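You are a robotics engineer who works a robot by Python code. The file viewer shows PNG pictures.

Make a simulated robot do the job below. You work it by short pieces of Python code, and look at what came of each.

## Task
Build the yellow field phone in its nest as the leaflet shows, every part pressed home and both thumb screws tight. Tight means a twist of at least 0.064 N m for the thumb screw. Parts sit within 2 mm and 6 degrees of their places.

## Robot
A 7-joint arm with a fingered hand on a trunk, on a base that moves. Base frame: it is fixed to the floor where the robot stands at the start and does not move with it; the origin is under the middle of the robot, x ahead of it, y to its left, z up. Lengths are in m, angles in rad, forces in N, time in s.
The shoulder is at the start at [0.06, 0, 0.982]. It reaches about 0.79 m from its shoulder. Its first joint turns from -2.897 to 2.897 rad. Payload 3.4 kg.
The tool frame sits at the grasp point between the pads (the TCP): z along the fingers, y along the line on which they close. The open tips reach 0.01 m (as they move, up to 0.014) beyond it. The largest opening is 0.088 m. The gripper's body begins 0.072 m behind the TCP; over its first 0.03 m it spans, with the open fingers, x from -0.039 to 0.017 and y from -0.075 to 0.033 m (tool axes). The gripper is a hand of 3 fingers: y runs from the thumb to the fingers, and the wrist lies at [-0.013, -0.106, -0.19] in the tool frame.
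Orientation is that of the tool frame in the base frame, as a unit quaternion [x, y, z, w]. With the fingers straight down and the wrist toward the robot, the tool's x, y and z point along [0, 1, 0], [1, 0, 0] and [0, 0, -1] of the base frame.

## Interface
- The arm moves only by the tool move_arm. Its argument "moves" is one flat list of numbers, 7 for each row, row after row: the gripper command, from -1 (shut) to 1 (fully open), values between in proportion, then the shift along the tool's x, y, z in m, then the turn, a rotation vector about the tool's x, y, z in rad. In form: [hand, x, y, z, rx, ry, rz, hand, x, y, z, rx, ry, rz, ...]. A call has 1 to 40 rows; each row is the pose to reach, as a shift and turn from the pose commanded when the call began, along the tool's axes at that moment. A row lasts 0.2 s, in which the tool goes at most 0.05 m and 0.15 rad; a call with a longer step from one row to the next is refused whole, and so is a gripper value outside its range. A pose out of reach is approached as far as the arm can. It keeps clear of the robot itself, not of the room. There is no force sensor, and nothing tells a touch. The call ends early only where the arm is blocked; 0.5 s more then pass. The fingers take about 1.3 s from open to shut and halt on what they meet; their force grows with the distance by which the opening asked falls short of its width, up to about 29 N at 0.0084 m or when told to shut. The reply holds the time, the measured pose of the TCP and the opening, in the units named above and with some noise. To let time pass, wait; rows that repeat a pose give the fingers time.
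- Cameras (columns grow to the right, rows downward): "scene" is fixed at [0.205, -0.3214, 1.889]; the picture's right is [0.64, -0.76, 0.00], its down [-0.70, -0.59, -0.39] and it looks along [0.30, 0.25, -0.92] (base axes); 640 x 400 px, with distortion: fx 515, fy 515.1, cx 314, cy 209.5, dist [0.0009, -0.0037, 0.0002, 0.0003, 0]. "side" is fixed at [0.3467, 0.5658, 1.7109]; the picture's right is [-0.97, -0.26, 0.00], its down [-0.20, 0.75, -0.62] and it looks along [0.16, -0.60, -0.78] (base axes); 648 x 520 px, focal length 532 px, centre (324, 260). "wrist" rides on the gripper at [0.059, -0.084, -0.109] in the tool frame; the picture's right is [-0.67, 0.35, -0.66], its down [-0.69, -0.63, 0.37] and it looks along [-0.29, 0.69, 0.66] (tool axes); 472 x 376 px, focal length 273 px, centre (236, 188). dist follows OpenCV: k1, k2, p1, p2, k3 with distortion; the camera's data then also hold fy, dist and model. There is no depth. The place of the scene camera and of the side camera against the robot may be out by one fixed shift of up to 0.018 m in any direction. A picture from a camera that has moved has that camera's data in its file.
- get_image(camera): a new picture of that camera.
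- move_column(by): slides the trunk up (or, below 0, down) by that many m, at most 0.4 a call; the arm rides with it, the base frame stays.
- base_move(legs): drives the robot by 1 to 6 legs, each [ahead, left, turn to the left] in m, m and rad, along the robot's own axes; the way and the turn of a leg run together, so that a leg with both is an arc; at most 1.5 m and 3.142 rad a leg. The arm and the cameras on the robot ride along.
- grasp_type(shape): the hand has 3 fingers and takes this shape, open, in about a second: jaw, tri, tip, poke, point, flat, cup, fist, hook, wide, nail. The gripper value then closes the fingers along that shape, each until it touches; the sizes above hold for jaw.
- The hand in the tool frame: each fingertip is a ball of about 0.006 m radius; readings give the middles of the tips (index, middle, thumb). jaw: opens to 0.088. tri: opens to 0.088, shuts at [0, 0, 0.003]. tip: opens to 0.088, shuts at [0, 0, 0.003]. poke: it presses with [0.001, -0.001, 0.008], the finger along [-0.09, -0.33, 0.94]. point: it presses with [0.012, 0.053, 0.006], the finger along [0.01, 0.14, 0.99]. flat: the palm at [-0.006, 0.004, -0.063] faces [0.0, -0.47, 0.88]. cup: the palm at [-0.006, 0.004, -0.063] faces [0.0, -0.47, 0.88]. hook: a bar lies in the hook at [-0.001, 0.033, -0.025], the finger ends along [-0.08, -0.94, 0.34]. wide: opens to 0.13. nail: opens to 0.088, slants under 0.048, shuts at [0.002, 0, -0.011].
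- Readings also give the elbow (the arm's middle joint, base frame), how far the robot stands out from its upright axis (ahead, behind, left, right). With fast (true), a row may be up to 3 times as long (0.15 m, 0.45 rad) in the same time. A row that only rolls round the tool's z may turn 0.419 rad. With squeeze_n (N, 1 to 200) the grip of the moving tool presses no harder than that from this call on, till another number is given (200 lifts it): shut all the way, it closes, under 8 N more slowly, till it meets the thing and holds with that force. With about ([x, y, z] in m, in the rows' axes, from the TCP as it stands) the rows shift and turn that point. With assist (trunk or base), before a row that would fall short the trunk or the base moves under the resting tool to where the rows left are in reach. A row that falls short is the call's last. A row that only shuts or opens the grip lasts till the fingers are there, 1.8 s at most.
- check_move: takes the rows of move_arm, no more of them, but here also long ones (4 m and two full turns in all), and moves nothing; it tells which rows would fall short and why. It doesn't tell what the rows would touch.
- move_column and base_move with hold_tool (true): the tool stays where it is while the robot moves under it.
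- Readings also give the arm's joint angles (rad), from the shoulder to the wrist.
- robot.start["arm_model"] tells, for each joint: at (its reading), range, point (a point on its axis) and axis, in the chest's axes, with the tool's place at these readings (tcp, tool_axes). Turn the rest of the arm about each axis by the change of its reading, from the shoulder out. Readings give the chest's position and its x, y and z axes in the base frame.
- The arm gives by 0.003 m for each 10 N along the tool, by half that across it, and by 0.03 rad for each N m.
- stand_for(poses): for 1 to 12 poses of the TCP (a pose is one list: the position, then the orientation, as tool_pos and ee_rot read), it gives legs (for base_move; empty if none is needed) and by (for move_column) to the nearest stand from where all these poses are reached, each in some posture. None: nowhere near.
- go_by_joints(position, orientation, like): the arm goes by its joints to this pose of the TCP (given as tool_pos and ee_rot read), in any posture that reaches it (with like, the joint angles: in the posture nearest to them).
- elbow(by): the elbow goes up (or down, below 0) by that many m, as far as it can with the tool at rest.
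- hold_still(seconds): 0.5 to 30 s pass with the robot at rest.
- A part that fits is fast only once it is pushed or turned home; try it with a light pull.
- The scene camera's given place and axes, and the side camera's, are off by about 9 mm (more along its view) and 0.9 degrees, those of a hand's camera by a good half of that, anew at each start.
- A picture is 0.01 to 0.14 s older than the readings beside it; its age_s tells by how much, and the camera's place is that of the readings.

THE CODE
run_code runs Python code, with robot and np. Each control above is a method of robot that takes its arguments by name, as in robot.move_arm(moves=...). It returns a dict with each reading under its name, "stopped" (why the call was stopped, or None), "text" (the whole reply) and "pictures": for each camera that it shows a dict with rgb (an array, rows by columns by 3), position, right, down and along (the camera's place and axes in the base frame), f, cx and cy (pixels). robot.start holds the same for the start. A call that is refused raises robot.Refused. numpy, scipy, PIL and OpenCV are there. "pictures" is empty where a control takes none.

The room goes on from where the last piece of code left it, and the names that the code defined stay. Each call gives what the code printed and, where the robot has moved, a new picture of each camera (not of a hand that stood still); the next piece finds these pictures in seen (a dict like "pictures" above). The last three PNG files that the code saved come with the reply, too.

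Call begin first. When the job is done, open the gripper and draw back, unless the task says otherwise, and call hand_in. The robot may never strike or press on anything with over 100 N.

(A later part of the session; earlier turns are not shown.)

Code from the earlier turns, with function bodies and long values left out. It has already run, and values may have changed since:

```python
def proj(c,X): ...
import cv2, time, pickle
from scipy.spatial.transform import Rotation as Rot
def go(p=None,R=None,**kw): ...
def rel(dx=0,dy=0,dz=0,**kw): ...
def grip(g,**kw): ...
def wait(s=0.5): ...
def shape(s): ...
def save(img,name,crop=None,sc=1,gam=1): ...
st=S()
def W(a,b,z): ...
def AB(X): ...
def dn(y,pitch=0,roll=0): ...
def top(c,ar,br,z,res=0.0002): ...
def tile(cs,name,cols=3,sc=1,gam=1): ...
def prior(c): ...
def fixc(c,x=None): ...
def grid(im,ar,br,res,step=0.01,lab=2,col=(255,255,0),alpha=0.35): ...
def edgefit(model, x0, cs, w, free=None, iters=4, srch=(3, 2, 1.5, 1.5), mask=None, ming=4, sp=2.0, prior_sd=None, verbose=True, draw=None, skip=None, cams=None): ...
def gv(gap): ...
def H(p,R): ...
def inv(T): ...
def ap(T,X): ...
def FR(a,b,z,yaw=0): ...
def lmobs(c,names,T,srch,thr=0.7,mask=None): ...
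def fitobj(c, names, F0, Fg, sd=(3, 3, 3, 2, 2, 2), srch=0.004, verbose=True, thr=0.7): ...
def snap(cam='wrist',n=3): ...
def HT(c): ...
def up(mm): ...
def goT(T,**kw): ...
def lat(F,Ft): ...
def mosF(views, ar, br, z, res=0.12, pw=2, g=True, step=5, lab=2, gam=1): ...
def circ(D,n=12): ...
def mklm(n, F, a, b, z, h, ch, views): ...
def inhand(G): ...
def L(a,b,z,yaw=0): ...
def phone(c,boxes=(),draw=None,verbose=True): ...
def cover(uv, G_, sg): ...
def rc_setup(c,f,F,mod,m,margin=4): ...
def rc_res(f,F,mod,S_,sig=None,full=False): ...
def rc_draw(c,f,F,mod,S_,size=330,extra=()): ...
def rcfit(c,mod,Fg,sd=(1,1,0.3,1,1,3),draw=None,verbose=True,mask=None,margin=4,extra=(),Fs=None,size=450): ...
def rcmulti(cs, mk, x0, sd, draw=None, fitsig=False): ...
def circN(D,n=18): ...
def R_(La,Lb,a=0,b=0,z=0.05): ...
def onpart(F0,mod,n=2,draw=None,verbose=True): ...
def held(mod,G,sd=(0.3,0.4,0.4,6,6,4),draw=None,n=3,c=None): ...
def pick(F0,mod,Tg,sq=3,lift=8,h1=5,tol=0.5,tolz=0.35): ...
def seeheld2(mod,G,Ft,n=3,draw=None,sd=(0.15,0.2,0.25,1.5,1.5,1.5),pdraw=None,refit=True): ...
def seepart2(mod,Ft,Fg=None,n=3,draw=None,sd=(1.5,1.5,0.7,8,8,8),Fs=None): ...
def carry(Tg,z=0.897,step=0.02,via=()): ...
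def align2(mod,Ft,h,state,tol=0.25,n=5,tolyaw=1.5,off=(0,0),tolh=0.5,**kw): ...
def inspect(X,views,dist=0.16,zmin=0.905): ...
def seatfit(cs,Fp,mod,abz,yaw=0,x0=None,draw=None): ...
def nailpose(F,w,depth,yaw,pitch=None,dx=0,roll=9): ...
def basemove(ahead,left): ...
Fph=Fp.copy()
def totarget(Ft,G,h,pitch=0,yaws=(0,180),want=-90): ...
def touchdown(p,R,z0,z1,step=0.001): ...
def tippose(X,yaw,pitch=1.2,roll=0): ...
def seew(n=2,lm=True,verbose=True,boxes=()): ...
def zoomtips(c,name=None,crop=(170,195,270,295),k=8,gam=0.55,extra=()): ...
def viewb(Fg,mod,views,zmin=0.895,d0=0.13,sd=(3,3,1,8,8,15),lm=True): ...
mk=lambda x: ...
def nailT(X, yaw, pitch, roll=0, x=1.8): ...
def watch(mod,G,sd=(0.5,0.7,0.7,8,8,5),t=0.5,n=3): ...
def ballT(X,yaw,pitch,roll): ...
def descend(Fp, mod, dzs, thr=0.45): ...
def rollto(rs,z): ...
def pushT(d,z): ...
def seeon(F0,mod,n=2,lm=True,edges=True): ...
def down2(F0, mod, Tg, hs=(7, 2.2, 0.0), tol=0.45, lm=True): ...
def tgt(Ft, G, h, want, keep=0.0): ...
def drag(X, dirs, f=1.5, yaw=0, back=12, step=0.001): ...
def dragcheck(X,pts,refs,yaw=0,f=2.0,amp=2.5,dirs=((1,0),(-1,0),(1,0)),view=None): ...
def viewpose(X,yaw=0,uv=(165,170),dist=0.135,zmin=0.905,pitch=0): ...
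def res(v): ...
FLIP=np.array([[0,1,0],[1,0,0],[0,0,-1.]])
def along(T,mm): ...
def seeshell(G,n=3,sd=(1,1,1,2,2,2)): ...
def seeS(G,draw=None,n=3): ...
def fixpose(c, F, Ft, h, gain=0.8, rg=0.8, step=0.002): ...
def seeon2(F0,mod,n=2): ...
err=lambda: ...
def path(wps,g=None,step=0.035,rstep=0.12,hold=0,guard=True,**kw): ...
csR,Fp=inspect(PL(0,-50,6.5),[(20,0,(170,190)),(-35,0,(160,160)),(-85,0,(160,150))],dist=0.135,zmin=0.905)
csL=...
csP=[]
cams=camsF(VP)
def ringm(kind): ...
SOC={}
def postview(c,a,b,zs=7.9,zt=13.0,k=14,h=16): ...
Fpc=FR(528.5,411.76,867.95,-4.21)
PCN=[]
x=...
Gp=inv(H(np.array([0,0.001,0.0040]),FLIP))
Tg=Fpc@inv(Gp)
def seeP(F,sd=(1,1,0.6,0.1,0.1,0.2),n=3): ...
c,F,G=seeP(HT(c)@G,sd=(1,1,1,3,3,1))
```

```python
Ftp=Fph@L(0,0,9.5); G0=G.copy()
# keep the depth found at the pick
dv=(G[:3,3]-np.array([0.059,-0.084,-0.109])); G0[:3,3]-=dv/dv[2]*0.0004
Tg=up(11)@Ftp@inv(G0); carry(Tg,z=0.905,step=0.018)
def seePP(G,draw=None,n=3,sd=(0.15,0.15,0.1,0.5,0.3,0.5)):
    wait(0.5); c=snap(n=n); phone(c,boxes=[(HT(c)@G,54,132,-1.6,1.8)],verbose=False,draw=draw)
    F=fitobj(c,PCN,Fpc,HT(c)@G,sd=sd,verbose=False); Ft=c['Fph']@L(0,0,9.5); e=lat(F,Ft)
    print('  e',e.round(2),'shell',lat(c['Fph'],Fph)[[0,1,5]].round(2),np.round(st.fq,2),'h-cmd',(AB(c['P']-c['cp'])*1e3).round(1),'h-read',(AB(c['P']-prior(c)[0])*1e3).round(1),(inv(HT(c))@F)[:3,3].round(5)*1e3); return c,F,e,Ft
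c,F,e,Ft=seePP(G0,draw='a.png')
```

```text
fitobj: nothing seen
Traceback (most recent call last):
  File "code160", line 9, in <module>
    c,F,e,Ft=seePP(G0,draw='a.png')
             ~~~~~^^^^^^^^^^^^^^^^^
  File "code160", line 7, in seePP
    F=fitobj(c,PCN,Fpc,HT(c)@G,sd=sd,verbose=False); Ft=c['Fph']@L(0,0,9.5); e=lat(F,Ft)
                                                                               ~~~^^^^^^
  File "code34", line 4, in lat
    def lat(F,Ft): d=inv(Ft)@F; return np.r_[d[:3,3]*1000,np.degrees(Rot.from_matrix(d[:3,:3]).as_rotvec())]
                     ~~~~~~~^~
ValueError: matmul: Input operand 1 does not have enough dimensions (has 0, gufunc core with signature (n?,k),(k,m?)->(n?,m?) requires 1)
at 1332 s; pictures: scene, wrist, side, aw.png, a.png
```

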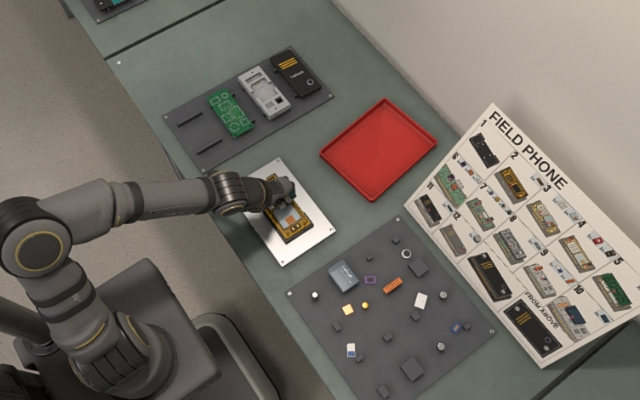

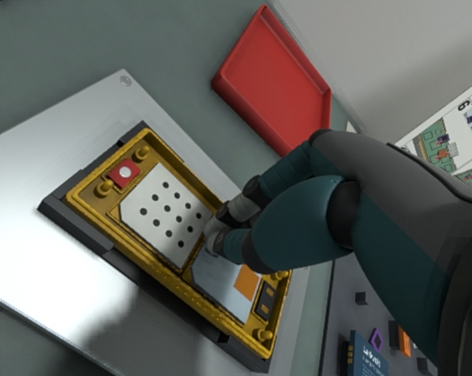

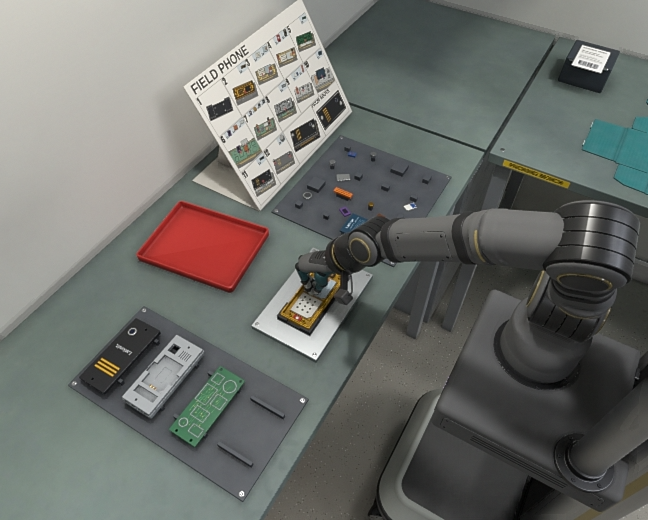

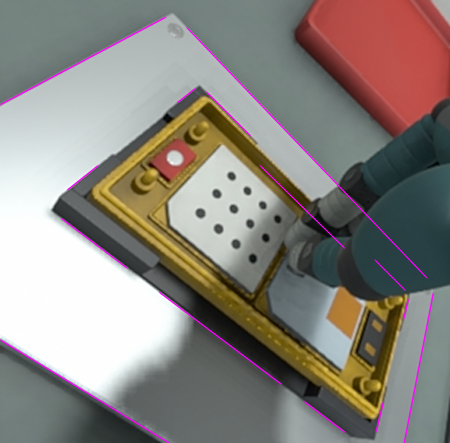

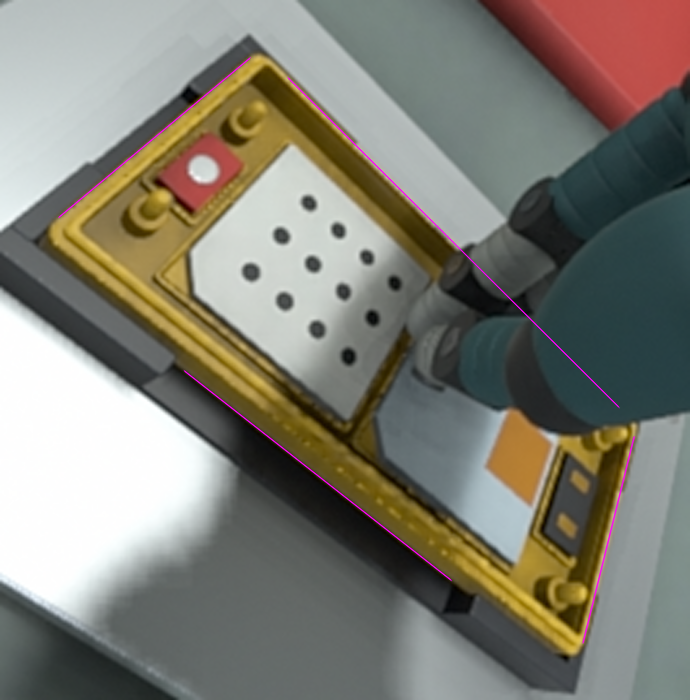

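```python
rel(dz=0.035,step=0.012); grip(gv(0.066))
cs=[]
for X,y,uv in ((W(0.52,0.41,0.869),30,(140,160)),(W(0.52,0.41,0.869),-15,(140,150))):
    p=viewpose(X,y,uv,0.15,zmin=0.92); go(p,dn(y)); wait(0.5); cs.append(snap(n=3))
save(mosF([(c,Fpc) for c in cs[:1]],(-50,36),(-85,85),0,res=0.15,gam=0.8),'a.png')
tile([c['rgb'] for c in cs],'b.png',cols=2,sc=1.6)
```

```text
at 1339 s; pictures: scene, wrist, side, a.png, b.png
```

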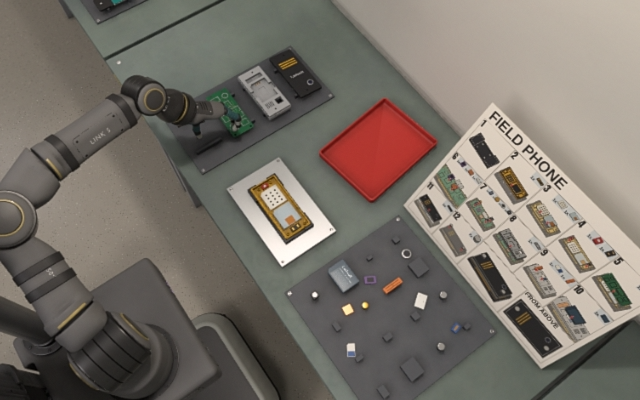

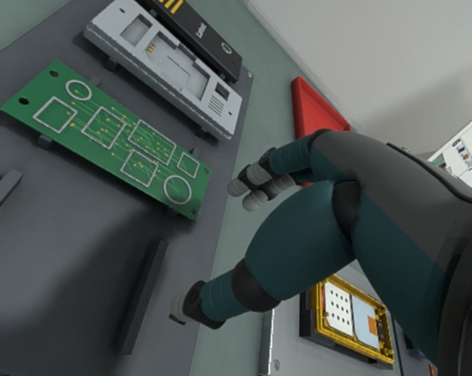

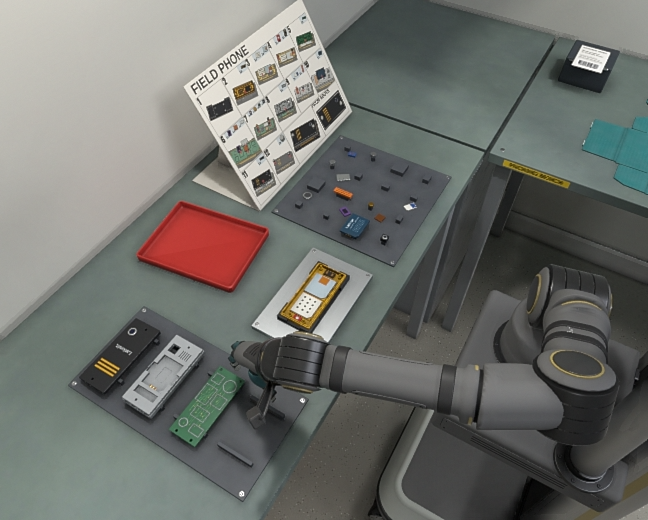

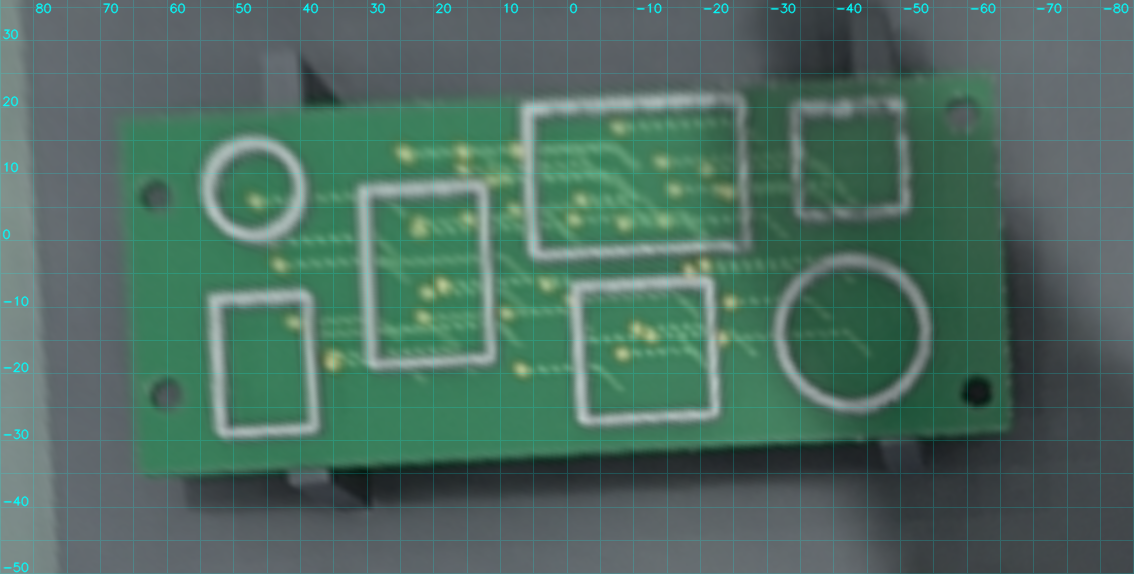

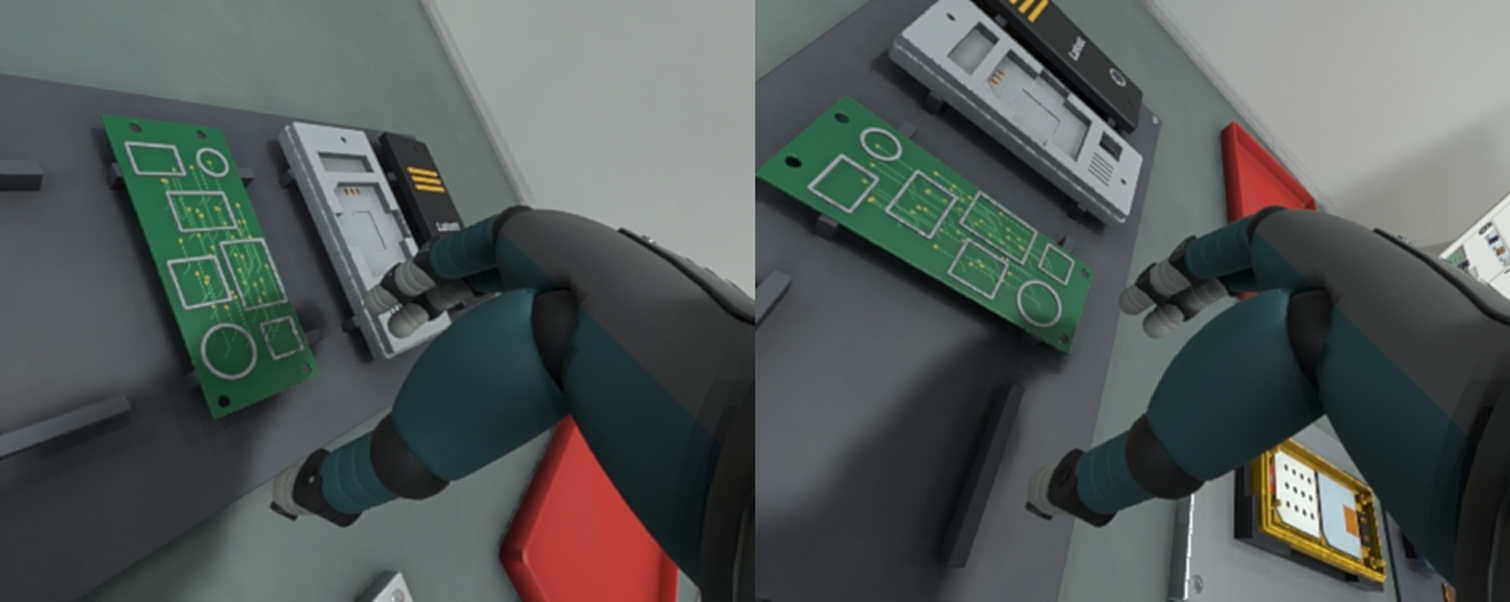

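```python
Fl=[fitobj(c,PCN,Fpc,Fpc@L(-5,0.2,0,3.1),sd=(2,2,0.2,0.1,0.1,2)) for c in cs]
Fp1=Fl[0]; Gp=inv(H(np.array([0,0.001,0.0020]),FLIP)); Tg=Fp1@inv(Gp)
go(np.r_[Tg[:2,3],0.915],Tg[:3,:3]); goT(up(14)@Tg,step=0.012)
c,F,G=seeP(Fp1,sd=(1,1,0.3,0.1,0.1,0.2))
go(st.p+(HT(c)@G@inv(Gp))[:3,3]-HT(c)[:3,3]+[0,0,0.004],step=0.004); c,F,G=seeP(Fp1,sd=(1,1,0.3,0.1,0.1,0.2))
go(st.p+(HT(c)@G@inv(Gp))[:3,3]-HT(c)[:3,3],step=0.003); c,F,G=seeP(Fp1,sd=(1,1,0.3,0.1,0.1,0.2)); print(AB(st.p)*1e3,AB(prior(c)[0])*1e3)
grip(-1,squeeze_n=3); c,F,G=seeP(HT(c)@G,sd=(2,2,0.2,1,1,2)); G0=G.copy()
rel(dz=0.0035,step=0.003)
for t in (0.5,3,5): 
    wait(t); c=snap(n=1); c,F,G=seeP(HT(c)@G0,sd=(0.3,0.3,1,3,3,1))
```

```text
fit ['pn_gold', 'pn_blue', 'pn_purple', 'pn_shield', 'pn_copper', 'pn_camera', 'pn_speaker'] rms 0.04 abz [523.55 412.5  867.81] yaw -1.22 tilt(about b,a) 0.01 -0.01
  fit ['pn_gold', 'pn_blue', 'pn_purple', 'pn_shield', 'pn_copper', 'pn_camera', 'pn_speaker'] rms 0.08 abz [523.53 411.58 868.24] yaw -1.09 tilt(about b,a) -0.01 -0.04
  in hand xyz [-0.26 -0.43 15.36] tilt about y 0.4 about x 0.1 yaw 0.04 gap 0.0684 [[5.6, 39.1, 3.8], [-9.8, 38.5, 2.6], [-0.5, -40.4, 2.4]]
  in hand xyz [-1.33  0.12  5.36] tilt about y 0.4 about x 0.1 yaw 0.03 gap 0.0684 [[5.6, 39.1, 3.8], [-9.8, 38.5, 2.6], [-0.5, -40.4, 2.4]]
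  in hand xyz [-0.86 -0.42  1.93] tilt about y 0.4 about x 0.1 yaw 0.02 gap 0.0684 [[5.6, 39.1, 3.8], [-9.8, 38.5, 2.6], [-0.5, -40.4, 2.4]]
[523.3036 413.7799 871.0949] [524.233  414.6261 869.5506]
  in hand xyz [-1.02 -1.31  1.93] tilt about y 0.4 about x -1.5 yaw -0.79 gap 0.0511 [[5.6, 30.3, 3.6], [-8.9, 30.1, 2.6], [0.0, -34.1, 2.8]]
fitobj: nothing seen
Traceback (most recent call last):
  File "code162", line 10, in <module>
    wait(t); c=snap(n=1); c,F,G=seeP(HT(c)@G0,sd=(0.3,0.3,1,3,3,1))
                                ~~~~^^^^^^^^^^^^^^^^^^^^^^^^^^^^^^^
  File "code158", line 11, in seeP
    wait(0.5); c=snap(n=n); F2=fitobj(c,PCN,Fpc,F,sd=sd,verbose=False); G=inv(HT(c))@F2
                                                                          ~~~~~~~~~~^~~
ValueError: matmul: Input operand 1 does not have enough dimensions (has 0, gufunc core with signature (n?,k),(k,m?)->(n?,m?) requires 1)
at 1349 s; pictures: scene, wrist, side
```

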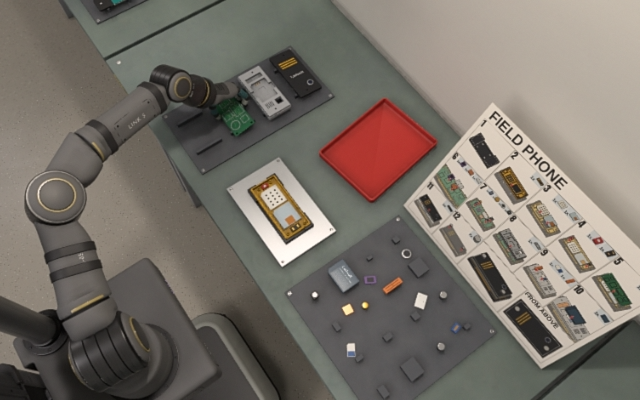

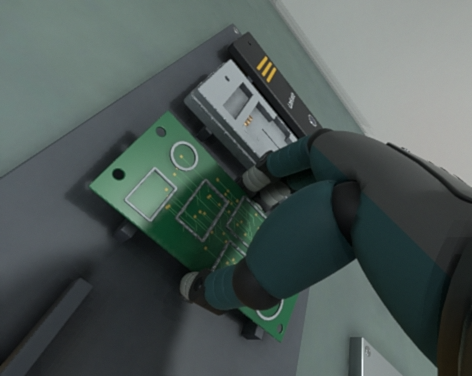

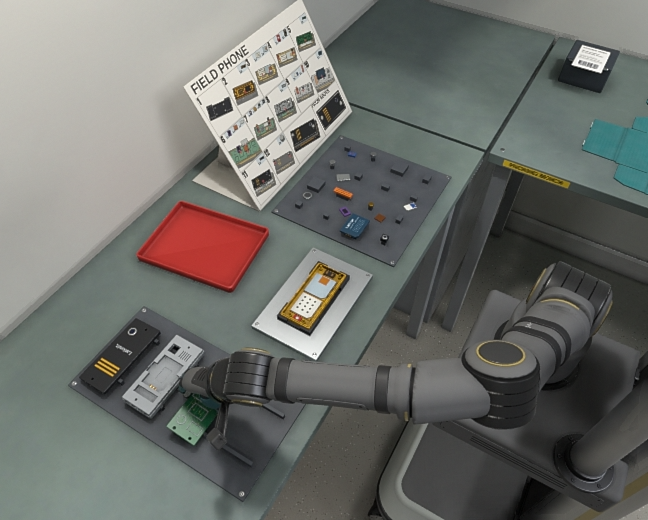

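```python
c=snap(n=3); print(st.last['finger_gap'],c['tips']*1e3)
best=None
for tx in (-6,-10,-14,-18):
    for dz in (-2,-4,-6,-8):
        Gg=H([0,0,dz/1e3],Rot.from_euler('x',tx,degrees=True).as_matrix())@G0
        ob=lmobs(c,PCN,HT(c)@Gg@inv(Fpc),0.004,thr=0.5); s=sum(o[2] for o in ob)
        if best is None or s>best[0]: best=(s,Gg,tx,dz)
print(best[0],best[2:]); F=fitobj(c,PCN,Fpc,HT(c)@best[1],sd=(2,2,3,5,5,3)); G=inv(HT(c))@F; print(inhand(G))
print(ap(G,np.array([[27,0,0],[-27,0,0]])/1e3)*1e3)
save(c,'a.png',crop=(80,90,340,350),sc=4,gam=0.7)
```

```text
0.0429 [[  4.9  25.6   2.9]
 [ -8.7  23.9   3.2]
 [  0.3 -30.1   2.8]]
1.5871359705924988 (-10, -8)
  fit ['pn_gold', 'pn_blue'] rms 0.01 abz [524.28 413.02 879.5 ] yaw -0.09 tilt(about b,a) -10.63 0.91
in hand xyz [-0.13 -0.44 -6.56] tilt about y 1.5 about x -10.5
[[  0.4097  26.0975 -11.4877]
 [ -0.6781 -26.9836  -1.6277]]
at 1349 s; pictures: a.png
```

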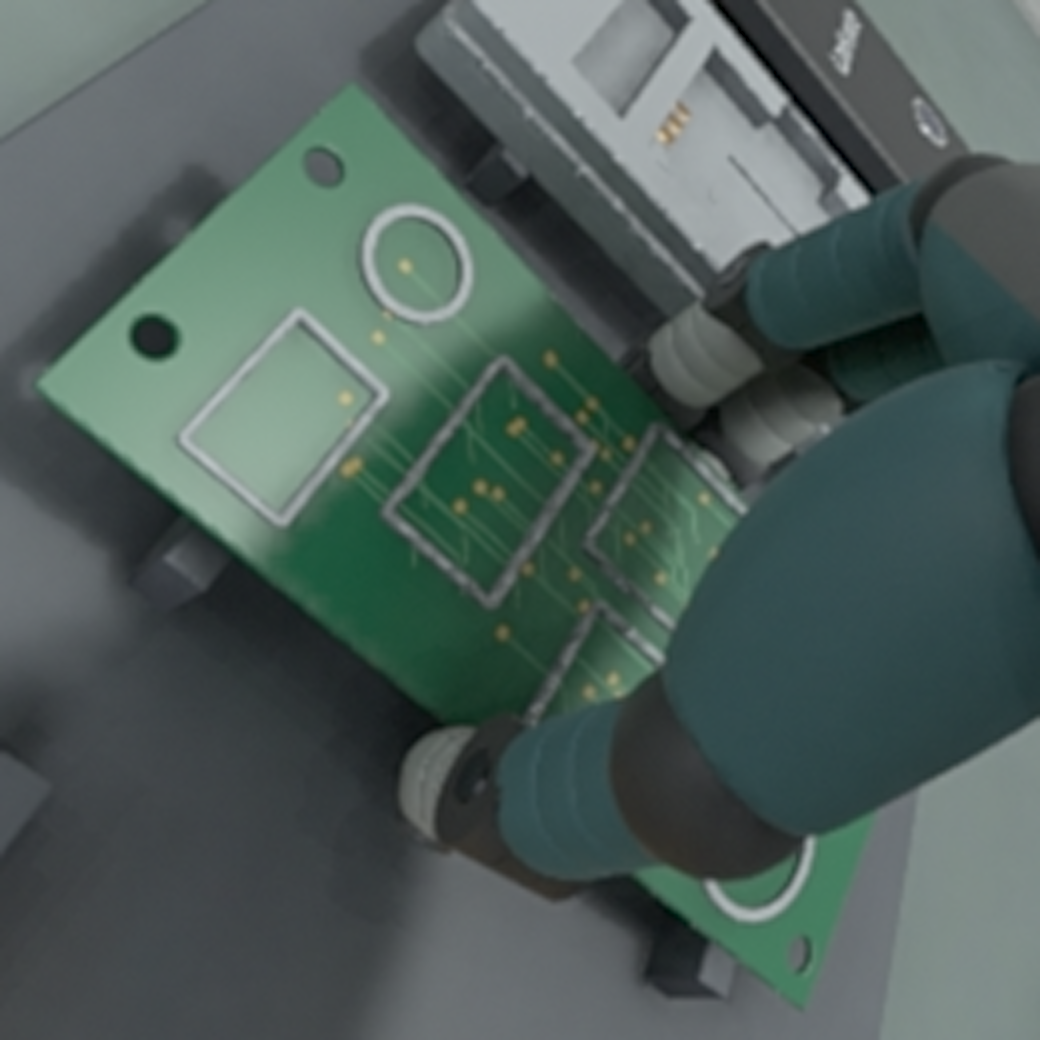

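```python
rel(dz=-0.0075,step=0.002); grip(gv(0.066)); wait(0.5); print(st.last['fingertips'])
rel(dz=0.045,step=0.008)
shape('nail')
for gp in (0.066,0.062,0.058,0.054,0.050,0.046,0.042):
    grip(gv(gp),squeeze_n=3); wait(0.5); print(gp,st.last['finger_gap'],(np.array(st.last['fingertips'])*1e3).round(1).tolist())
p=viewpose(W(0.523,0.412,0.869),20,(140,160),0.15,zmin=0.915); go(p,dn(20)); wait(0.5); c=snap(n=3)
save(mosF([(c,Fpc)],(-50,36),(-85,85),0,res=0.15,gam=0.8),'a.png')
```

```text
[[0.0046, 0.0384, 0.0028], [-0.009, 0.0378, 0.0025], [-0.0003, -0.04, 0.0034]]
0.066 0.0656 [[-0.6, 39.2, -0.2], [-7.6, -2.8, -40.2], [-0.5, -39.7, -1.6]]
0.062 0.065 [[-0.4, 35.8, 0.3], [-8.2, -2.6, -43.2], [-0.1, -35.1, -0.6]]
0.058 0.0614 [[-0.6, 32.7, -2.6], [-8.1, -2.6, -44.9], [0.0, -33.8, -2.5]]
0.054 0.0566 [[0.6, 31.1, -6.4], [-6.8, -3.4, -45.2], [0.1, -31.4, -6.1]]
0.05 0.0495 [[0.0, 31.6, -9.9], [-6.5, -3.2, -40.6], [0.0, -31.4, -9.4]]
0.046 0.0494 [[-0.5, 28.0, -8.7], [-6.8, -2.8, -45.6], [-0.5, -28.2, -9.7]]
0.042 0.0423 [[0.1, 27.3, -11.4], [-7.1, -3.2, -40.1], [-0.4, -27.8, -11.2]]
at 1367 s; pictures: scene, wrist, side, a.png
```

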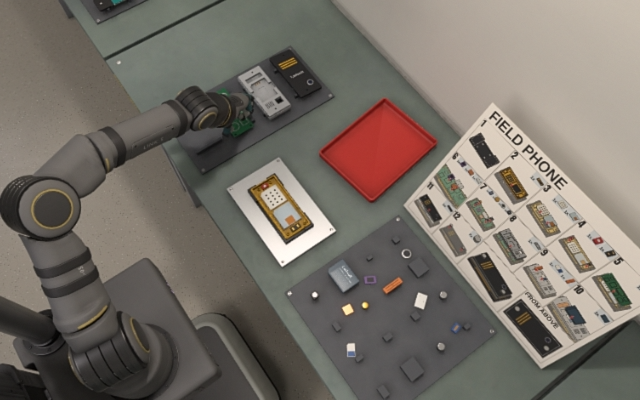

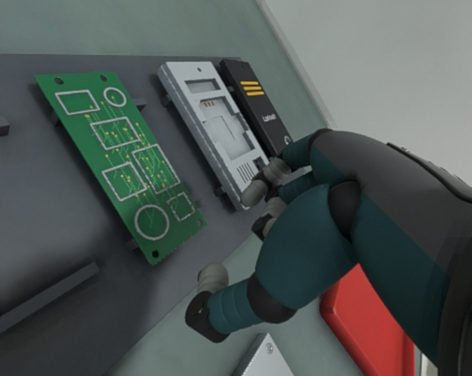

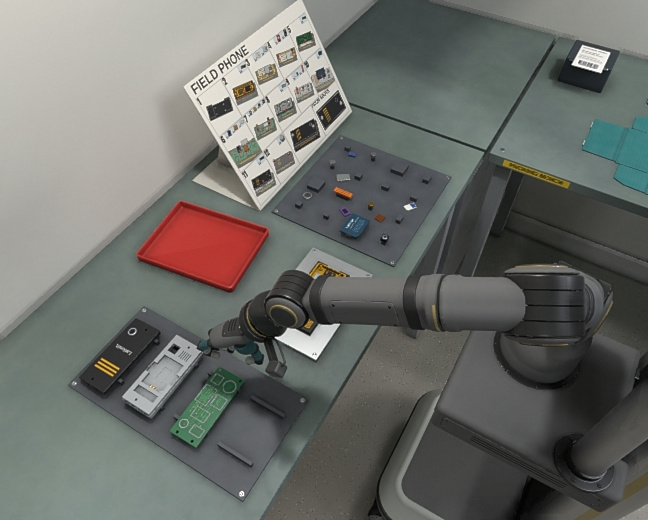

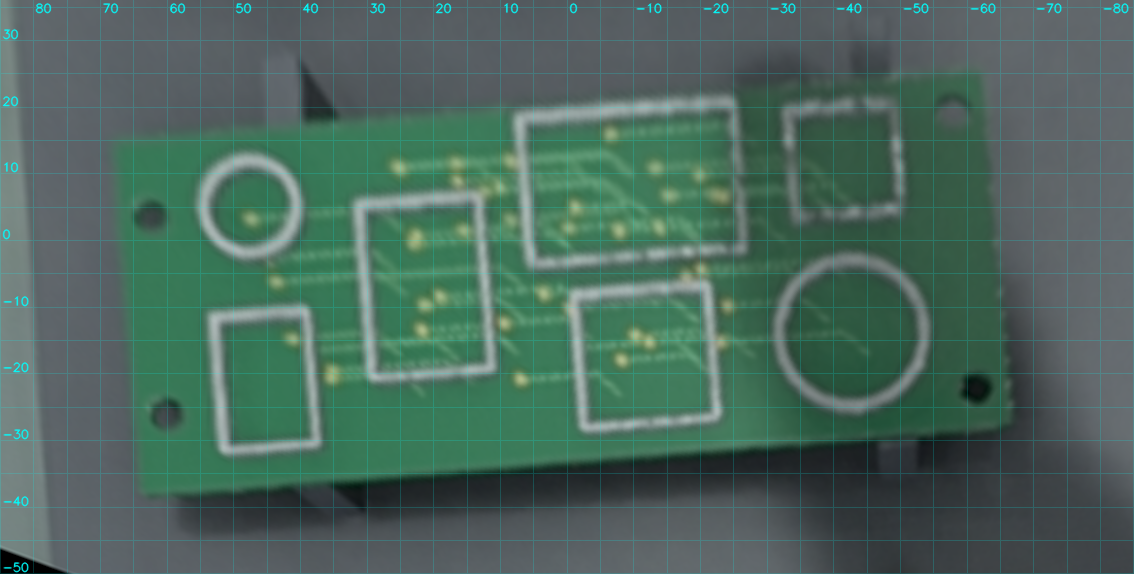

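```python
Fp1=fitobj(c,PCN,Fpc,Fpc@L(-6.4,0.5,0,4.6),sd=(2,2,0.2,0.1,0.1,2))
ims=[]
for gp in (0.047,0.052,0.057,0.062,0.052,0.056):
    grip(gv(gp),squeeze_n=200); wait(0.5); c=snap(n=2); print(gp,st.last['finger_gap'],(np.array(st.last['fingertips'])*1e3).round(1).tolist())
    ims.append(zoomtips(c,crop=(165,150,295,350),k=2.5,gam=0.7) if False else zoomtips(c,crop=(165,150,295,350),k=3,gam=0.7))
tile(ims,'a.png',cols=3)
```

```text
fit ['pn_gold', 'pn_blue', 'pn_purple', 'pn_shield', 'pn_copper', 'pn_camera', 'pn_speaker'] rms 0.07 abz [522.41 413.15 867.67] yaw 0.41 tilt(about b,a) 0.02 -0.03
0.047 0.047 [[0.1, 28.5, -11.2], [-7.1, -3.2, -40.1], [0.2, -30.2, -10.7]]
0.052 0.0511 [[-0.8, 32.1, -8.1], [-7.1, -3.2, -40.1], [0.3, -33.0, -9.0]]
0.057 0.0573 [[-0.2, 35.3, -4.8], [-7.1, -3.2, -40.1], [-0.1, -35.5, -5.7]]
0.062 0.062 [[-0.4, 37.1, -2.5], [-7.1, -3.2, -40.1], [0.0, -37.4, -2.7]]
0.052 0.0513 [[0.1, 31.8, -8.3], [-7.1, -3.2, -40.1], [0.6, -33.2, -8.6]]
0.056 0.0559 [[0.0, 34.6, -5.9], [-7.1, -3.2, -40.1], [-0.3, -34.0, -6.7]]
at 1375 s; pictures: scene, wrist, side, a.png
```

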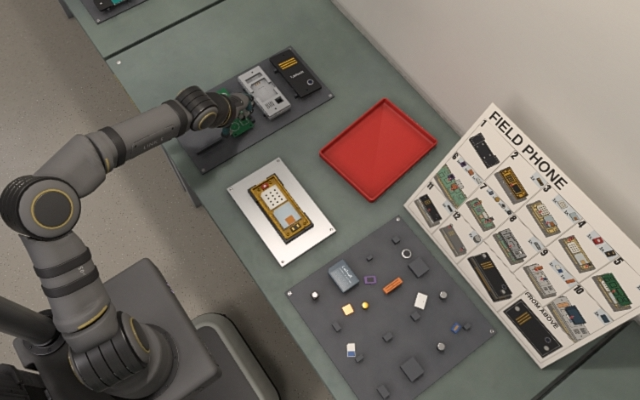

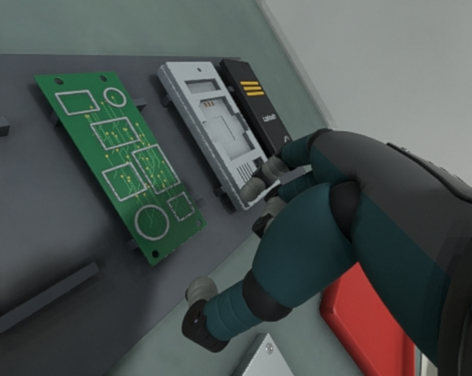

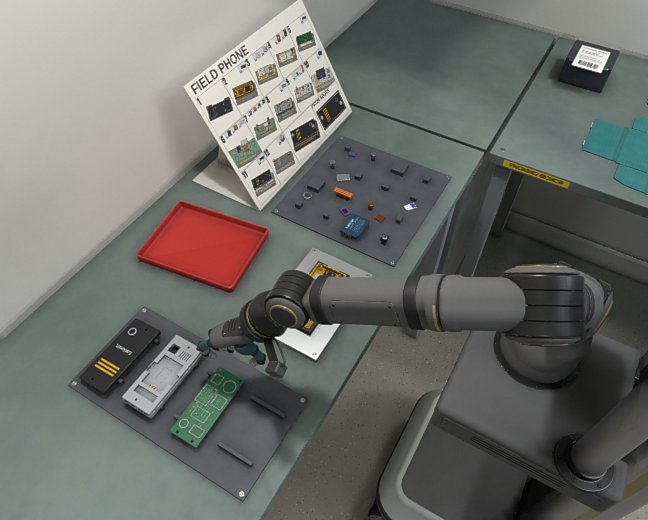

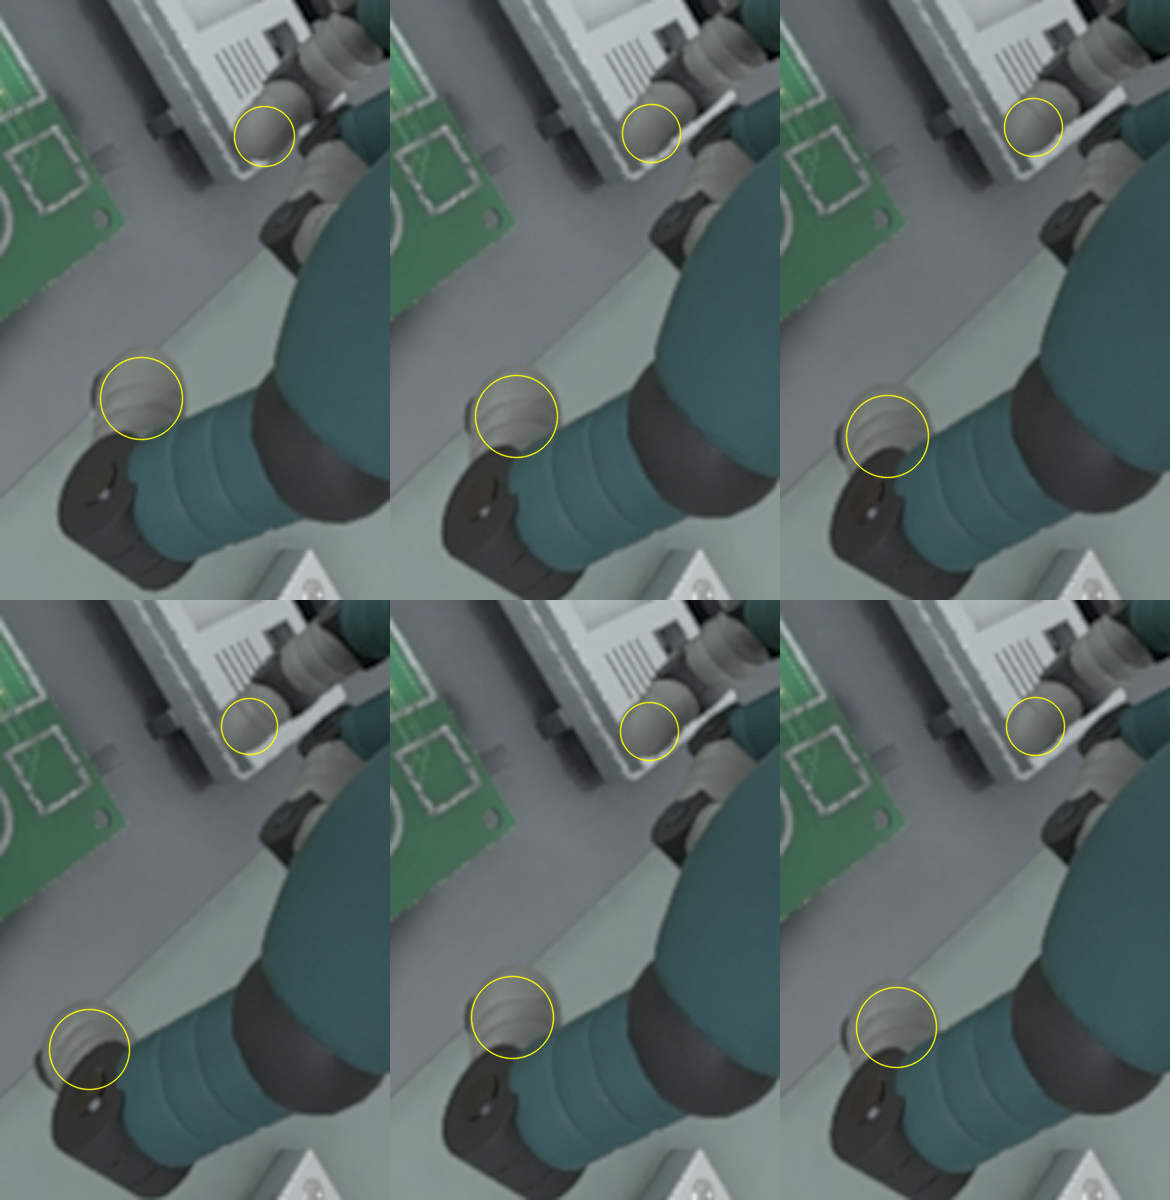

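```python
ar=(0.47,0.67);br=(0.33,0.50)
tile([grid(255*(top(s,ar,br,z,0.00025)/255).clip(0,1)**0.8,ar,br,0.00025,0.01) for s,z in ((csP[2],0.879),(csP[0],0.868))],'a.png',cols=2)
```

```text
at 1375 s; pictures: a.png
```

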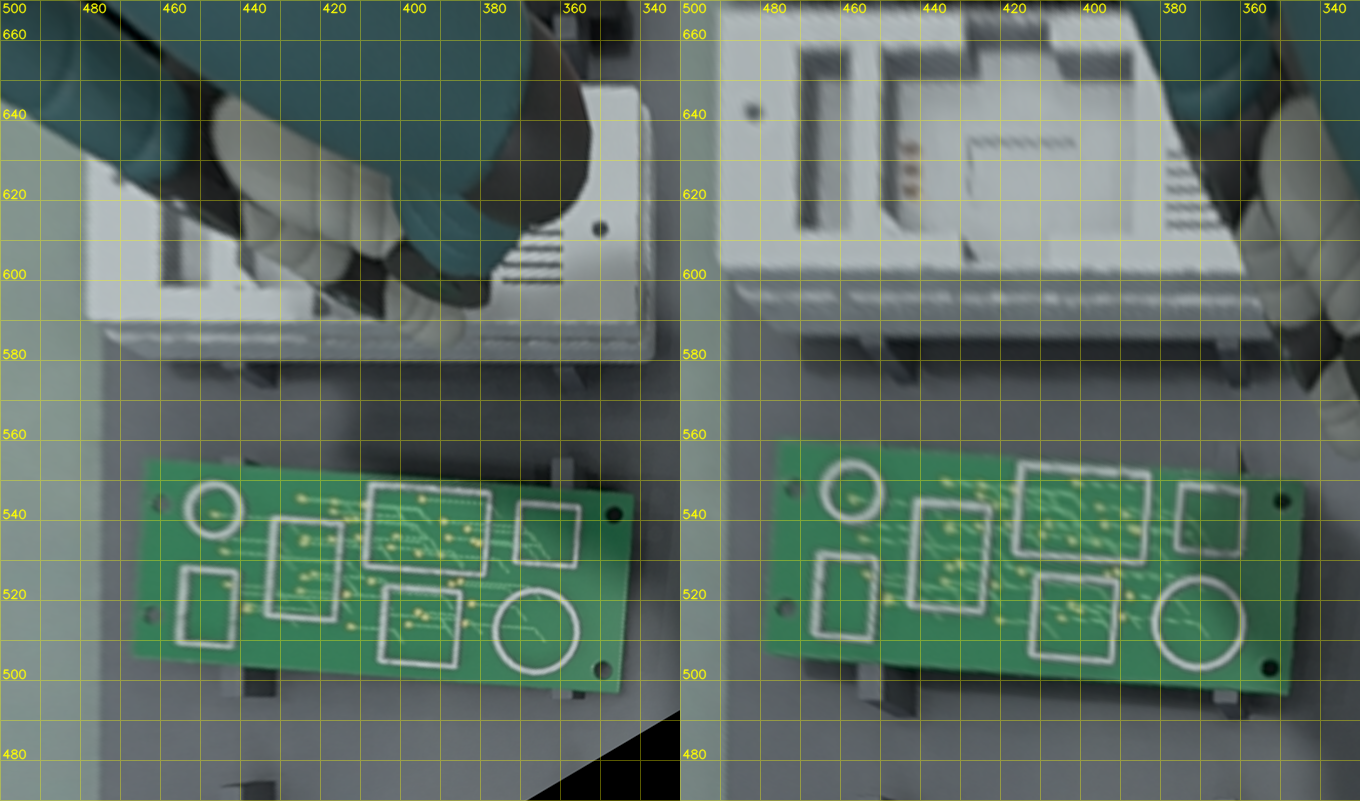

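```python
grip(gv(0.054),squeeze_n=200); print(st.last['fingertips'])
Gp=inv(H(np.array([0.0004,0.0,-0.0060]),FLIP)); Gp=H([0,-0.0005,0],np.eye(3))@Gp; print(inhand(Gp)); Tg=Fp1@inv(Gp)
go(np.r_[Tg[:2,3],0.90],Tg[:3,:3]); goT(up(14)@Tg,step=0.012)
sdp=(1,1,0.3,0.1,0.1,0.2); c,F,G=seeP(Fp1,sd=sdp)
for h in (5,2,0):
    go(st.p+(HT(c)@G@inv(Gp))[:3,3]-HT(c)[:3,3]+[0,0,h/1e3],step=0.003); c,F,G=seeP(Fp1,sd=sdp)
print(AB(st.p)*1e3,AB(prior(c)[0])*1e3)
save(c,'a.png',crop=(80,90,340,350),sc=4,gam=0.7)
```

```text
[[0.0003, 0.0322, -0.0075], [-0.0071, -0.0032, -0.0401], [-0.0005, -0.0331, -0.008]]
in hand xyz [ 0.  -0.9 -6. ] tilt about y -0.0 about x 0.0
  in hand xyz [ 0.03 -2.14  5.88] tilt about y 0.1 about x -0.1 yaw -0.09 gap 0.0548 [[0.3, 32.2, -7.5], [-7.1, -3.2, -40.1], [-0.2, -32.8, -7.5]]
  in hand xyz [0.5  0.11 0.38] tilt about y 0.1 about x -0.1 yaw -0.08 gap 0.0548 [[0.3, 32.2, -7.5], [-7.1, -3.2, -40.1], [-0.2, -32.8, -7.5]]
  in hand xyz [-0.42 -0.04 -5.31] tilt about y 0.1 about x -0.0 yaw -0.15 gap 0.0548 [[0.3, 32.2, -7.5], [-7.1, -3.2, -40.1], [-0.2, -32.8, -7.5]]
  in hand xyz [ 0.33 -0.13 -5.88] tilt about y 0.1 about x -0.1 yaw -0.08 gap 0.0548 [[0.3, 32.2, -7.5], [-7.1, -3.2, -40.1], [-0.2, -32.8, -7.5]]
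[523.9258 413.2494 863.7228] [524.9812 412.4365 861.7605]
at 1382 s; pictures: scene, wrist, side, a.png
```

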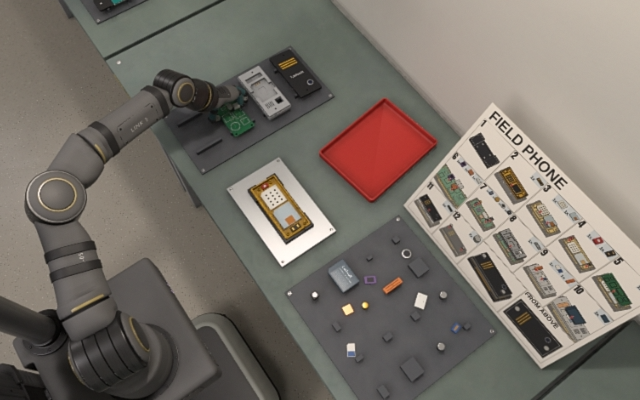

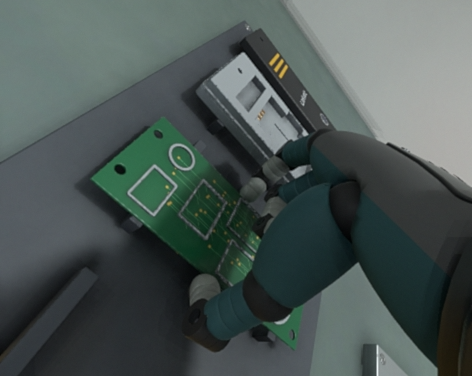

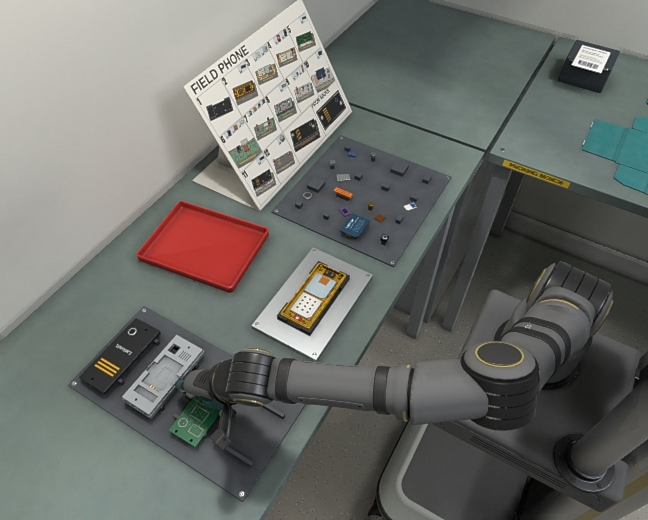

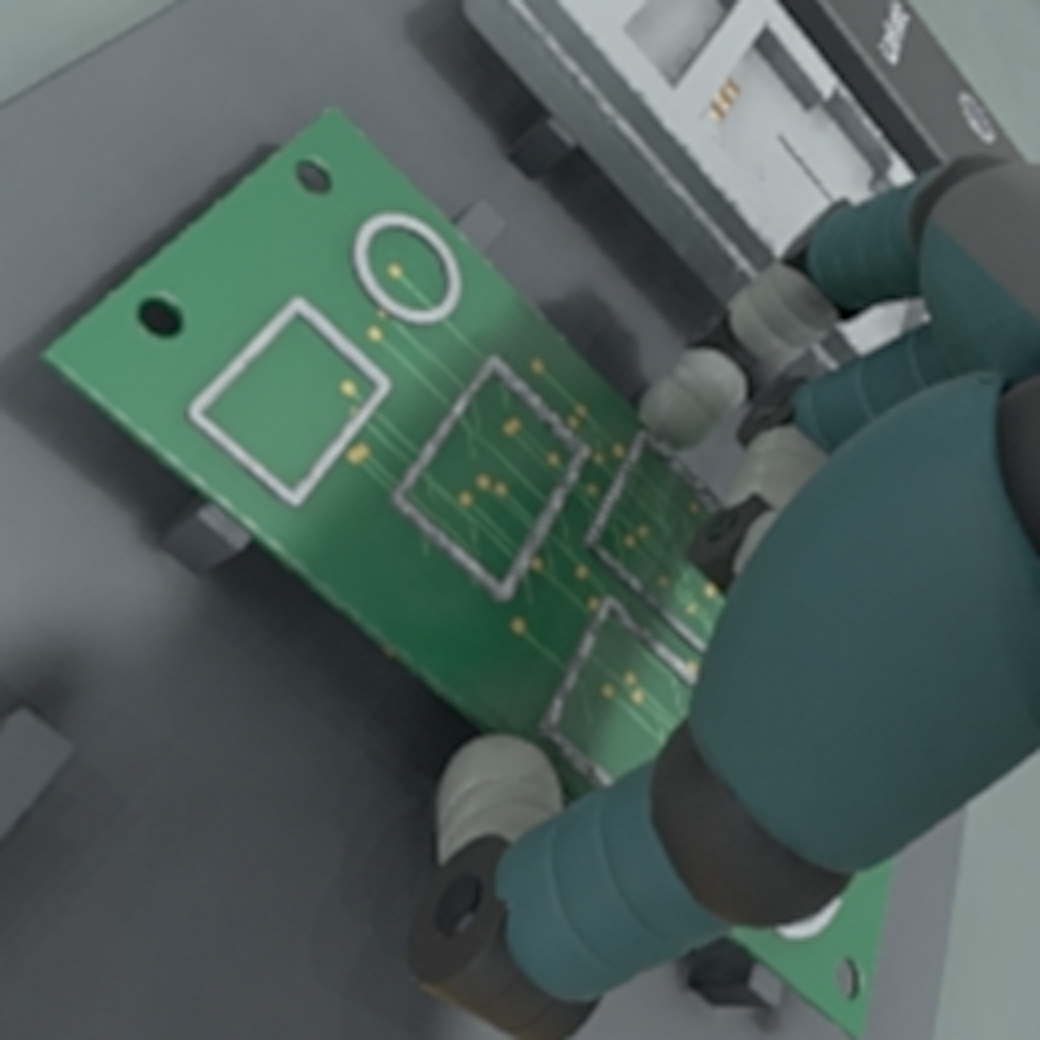

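```python
def seeP(F,sd=(1,1,0.6,0.1,0.1,0.2),n=3,t=0.5,G=None):
    wait(t); c=snap(n=n)
    if G is not None: F=HT(c)@G
    F2=fitobj(c,PCN,Fpc,F,sd=sd,verbose=False,srch=0.006); G=inv(HT(c))@F2
    print(' ',inhand(G),'yaw %.2f'%np.degrees(np.arctan2(G[0,0],G[1,0])),'gap',st.last['finger_gap'],(c['tips']*1e3).round(1).tolist()); return c,F2,G
grip(-1,squeeze_n=4); c,F,G=seeP(None,G=G,sd=(0.5,1,1,2,2,2)); G0=G.copy(); ims=[c['rgb'][90:350,80:340]]
rel(dz=0.0035,step=0.003)
for t in (0.5,3,6): c,F,G=seeP(None,G=G,t=t,sd=(0.3,0.3,0.7,3,3,1)); ims.append(c['rgb'][90:350,80:340])
tile([ims[0],ims[-1]],'a.png',cols=2,sc=3,gam=0.7)
```

```text
in hand xyz [ 0.25  0.5  -4.71] tilt about y 0.2 about x 0.1 yaw -0.32 gap 0.0458 [[-0.3, 29.7, -10.1], [-6.7, -3.2, -46.5], [0.9, -28.6, -11.2]]
  in hand xyz [ 0.68  0.91 -4.79] tilt about y -2.0 about x 0.1 yaw -0.91 gap 0.0454 [[-0.3, 29.7, -10.1], [-6.7, -3.2, -46.5], [1.1, -29.3, -11.7]]
  in hand xyz [ 0.02  1.16 -4.79] tilt about y -2.2 about x -0.0 yaw 0.50 gap 0.0454 [[0.4, 30.6, -9.8], [-6.7, -3.2, -46.5], [0.0, -29.7, -11.3]]
  in hand xyz [-0.07  1.47 -4.63] tilt about y -1.2 about x 0.9 yaw -0.22 gap 0.0461 [[0.4, 30.6, -9.8], [-6.7, -3.2, -46.5], [-0.1, -28.4, -11.3]]
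at 1394 s; pictures: scene, wrist, side, a.png
```

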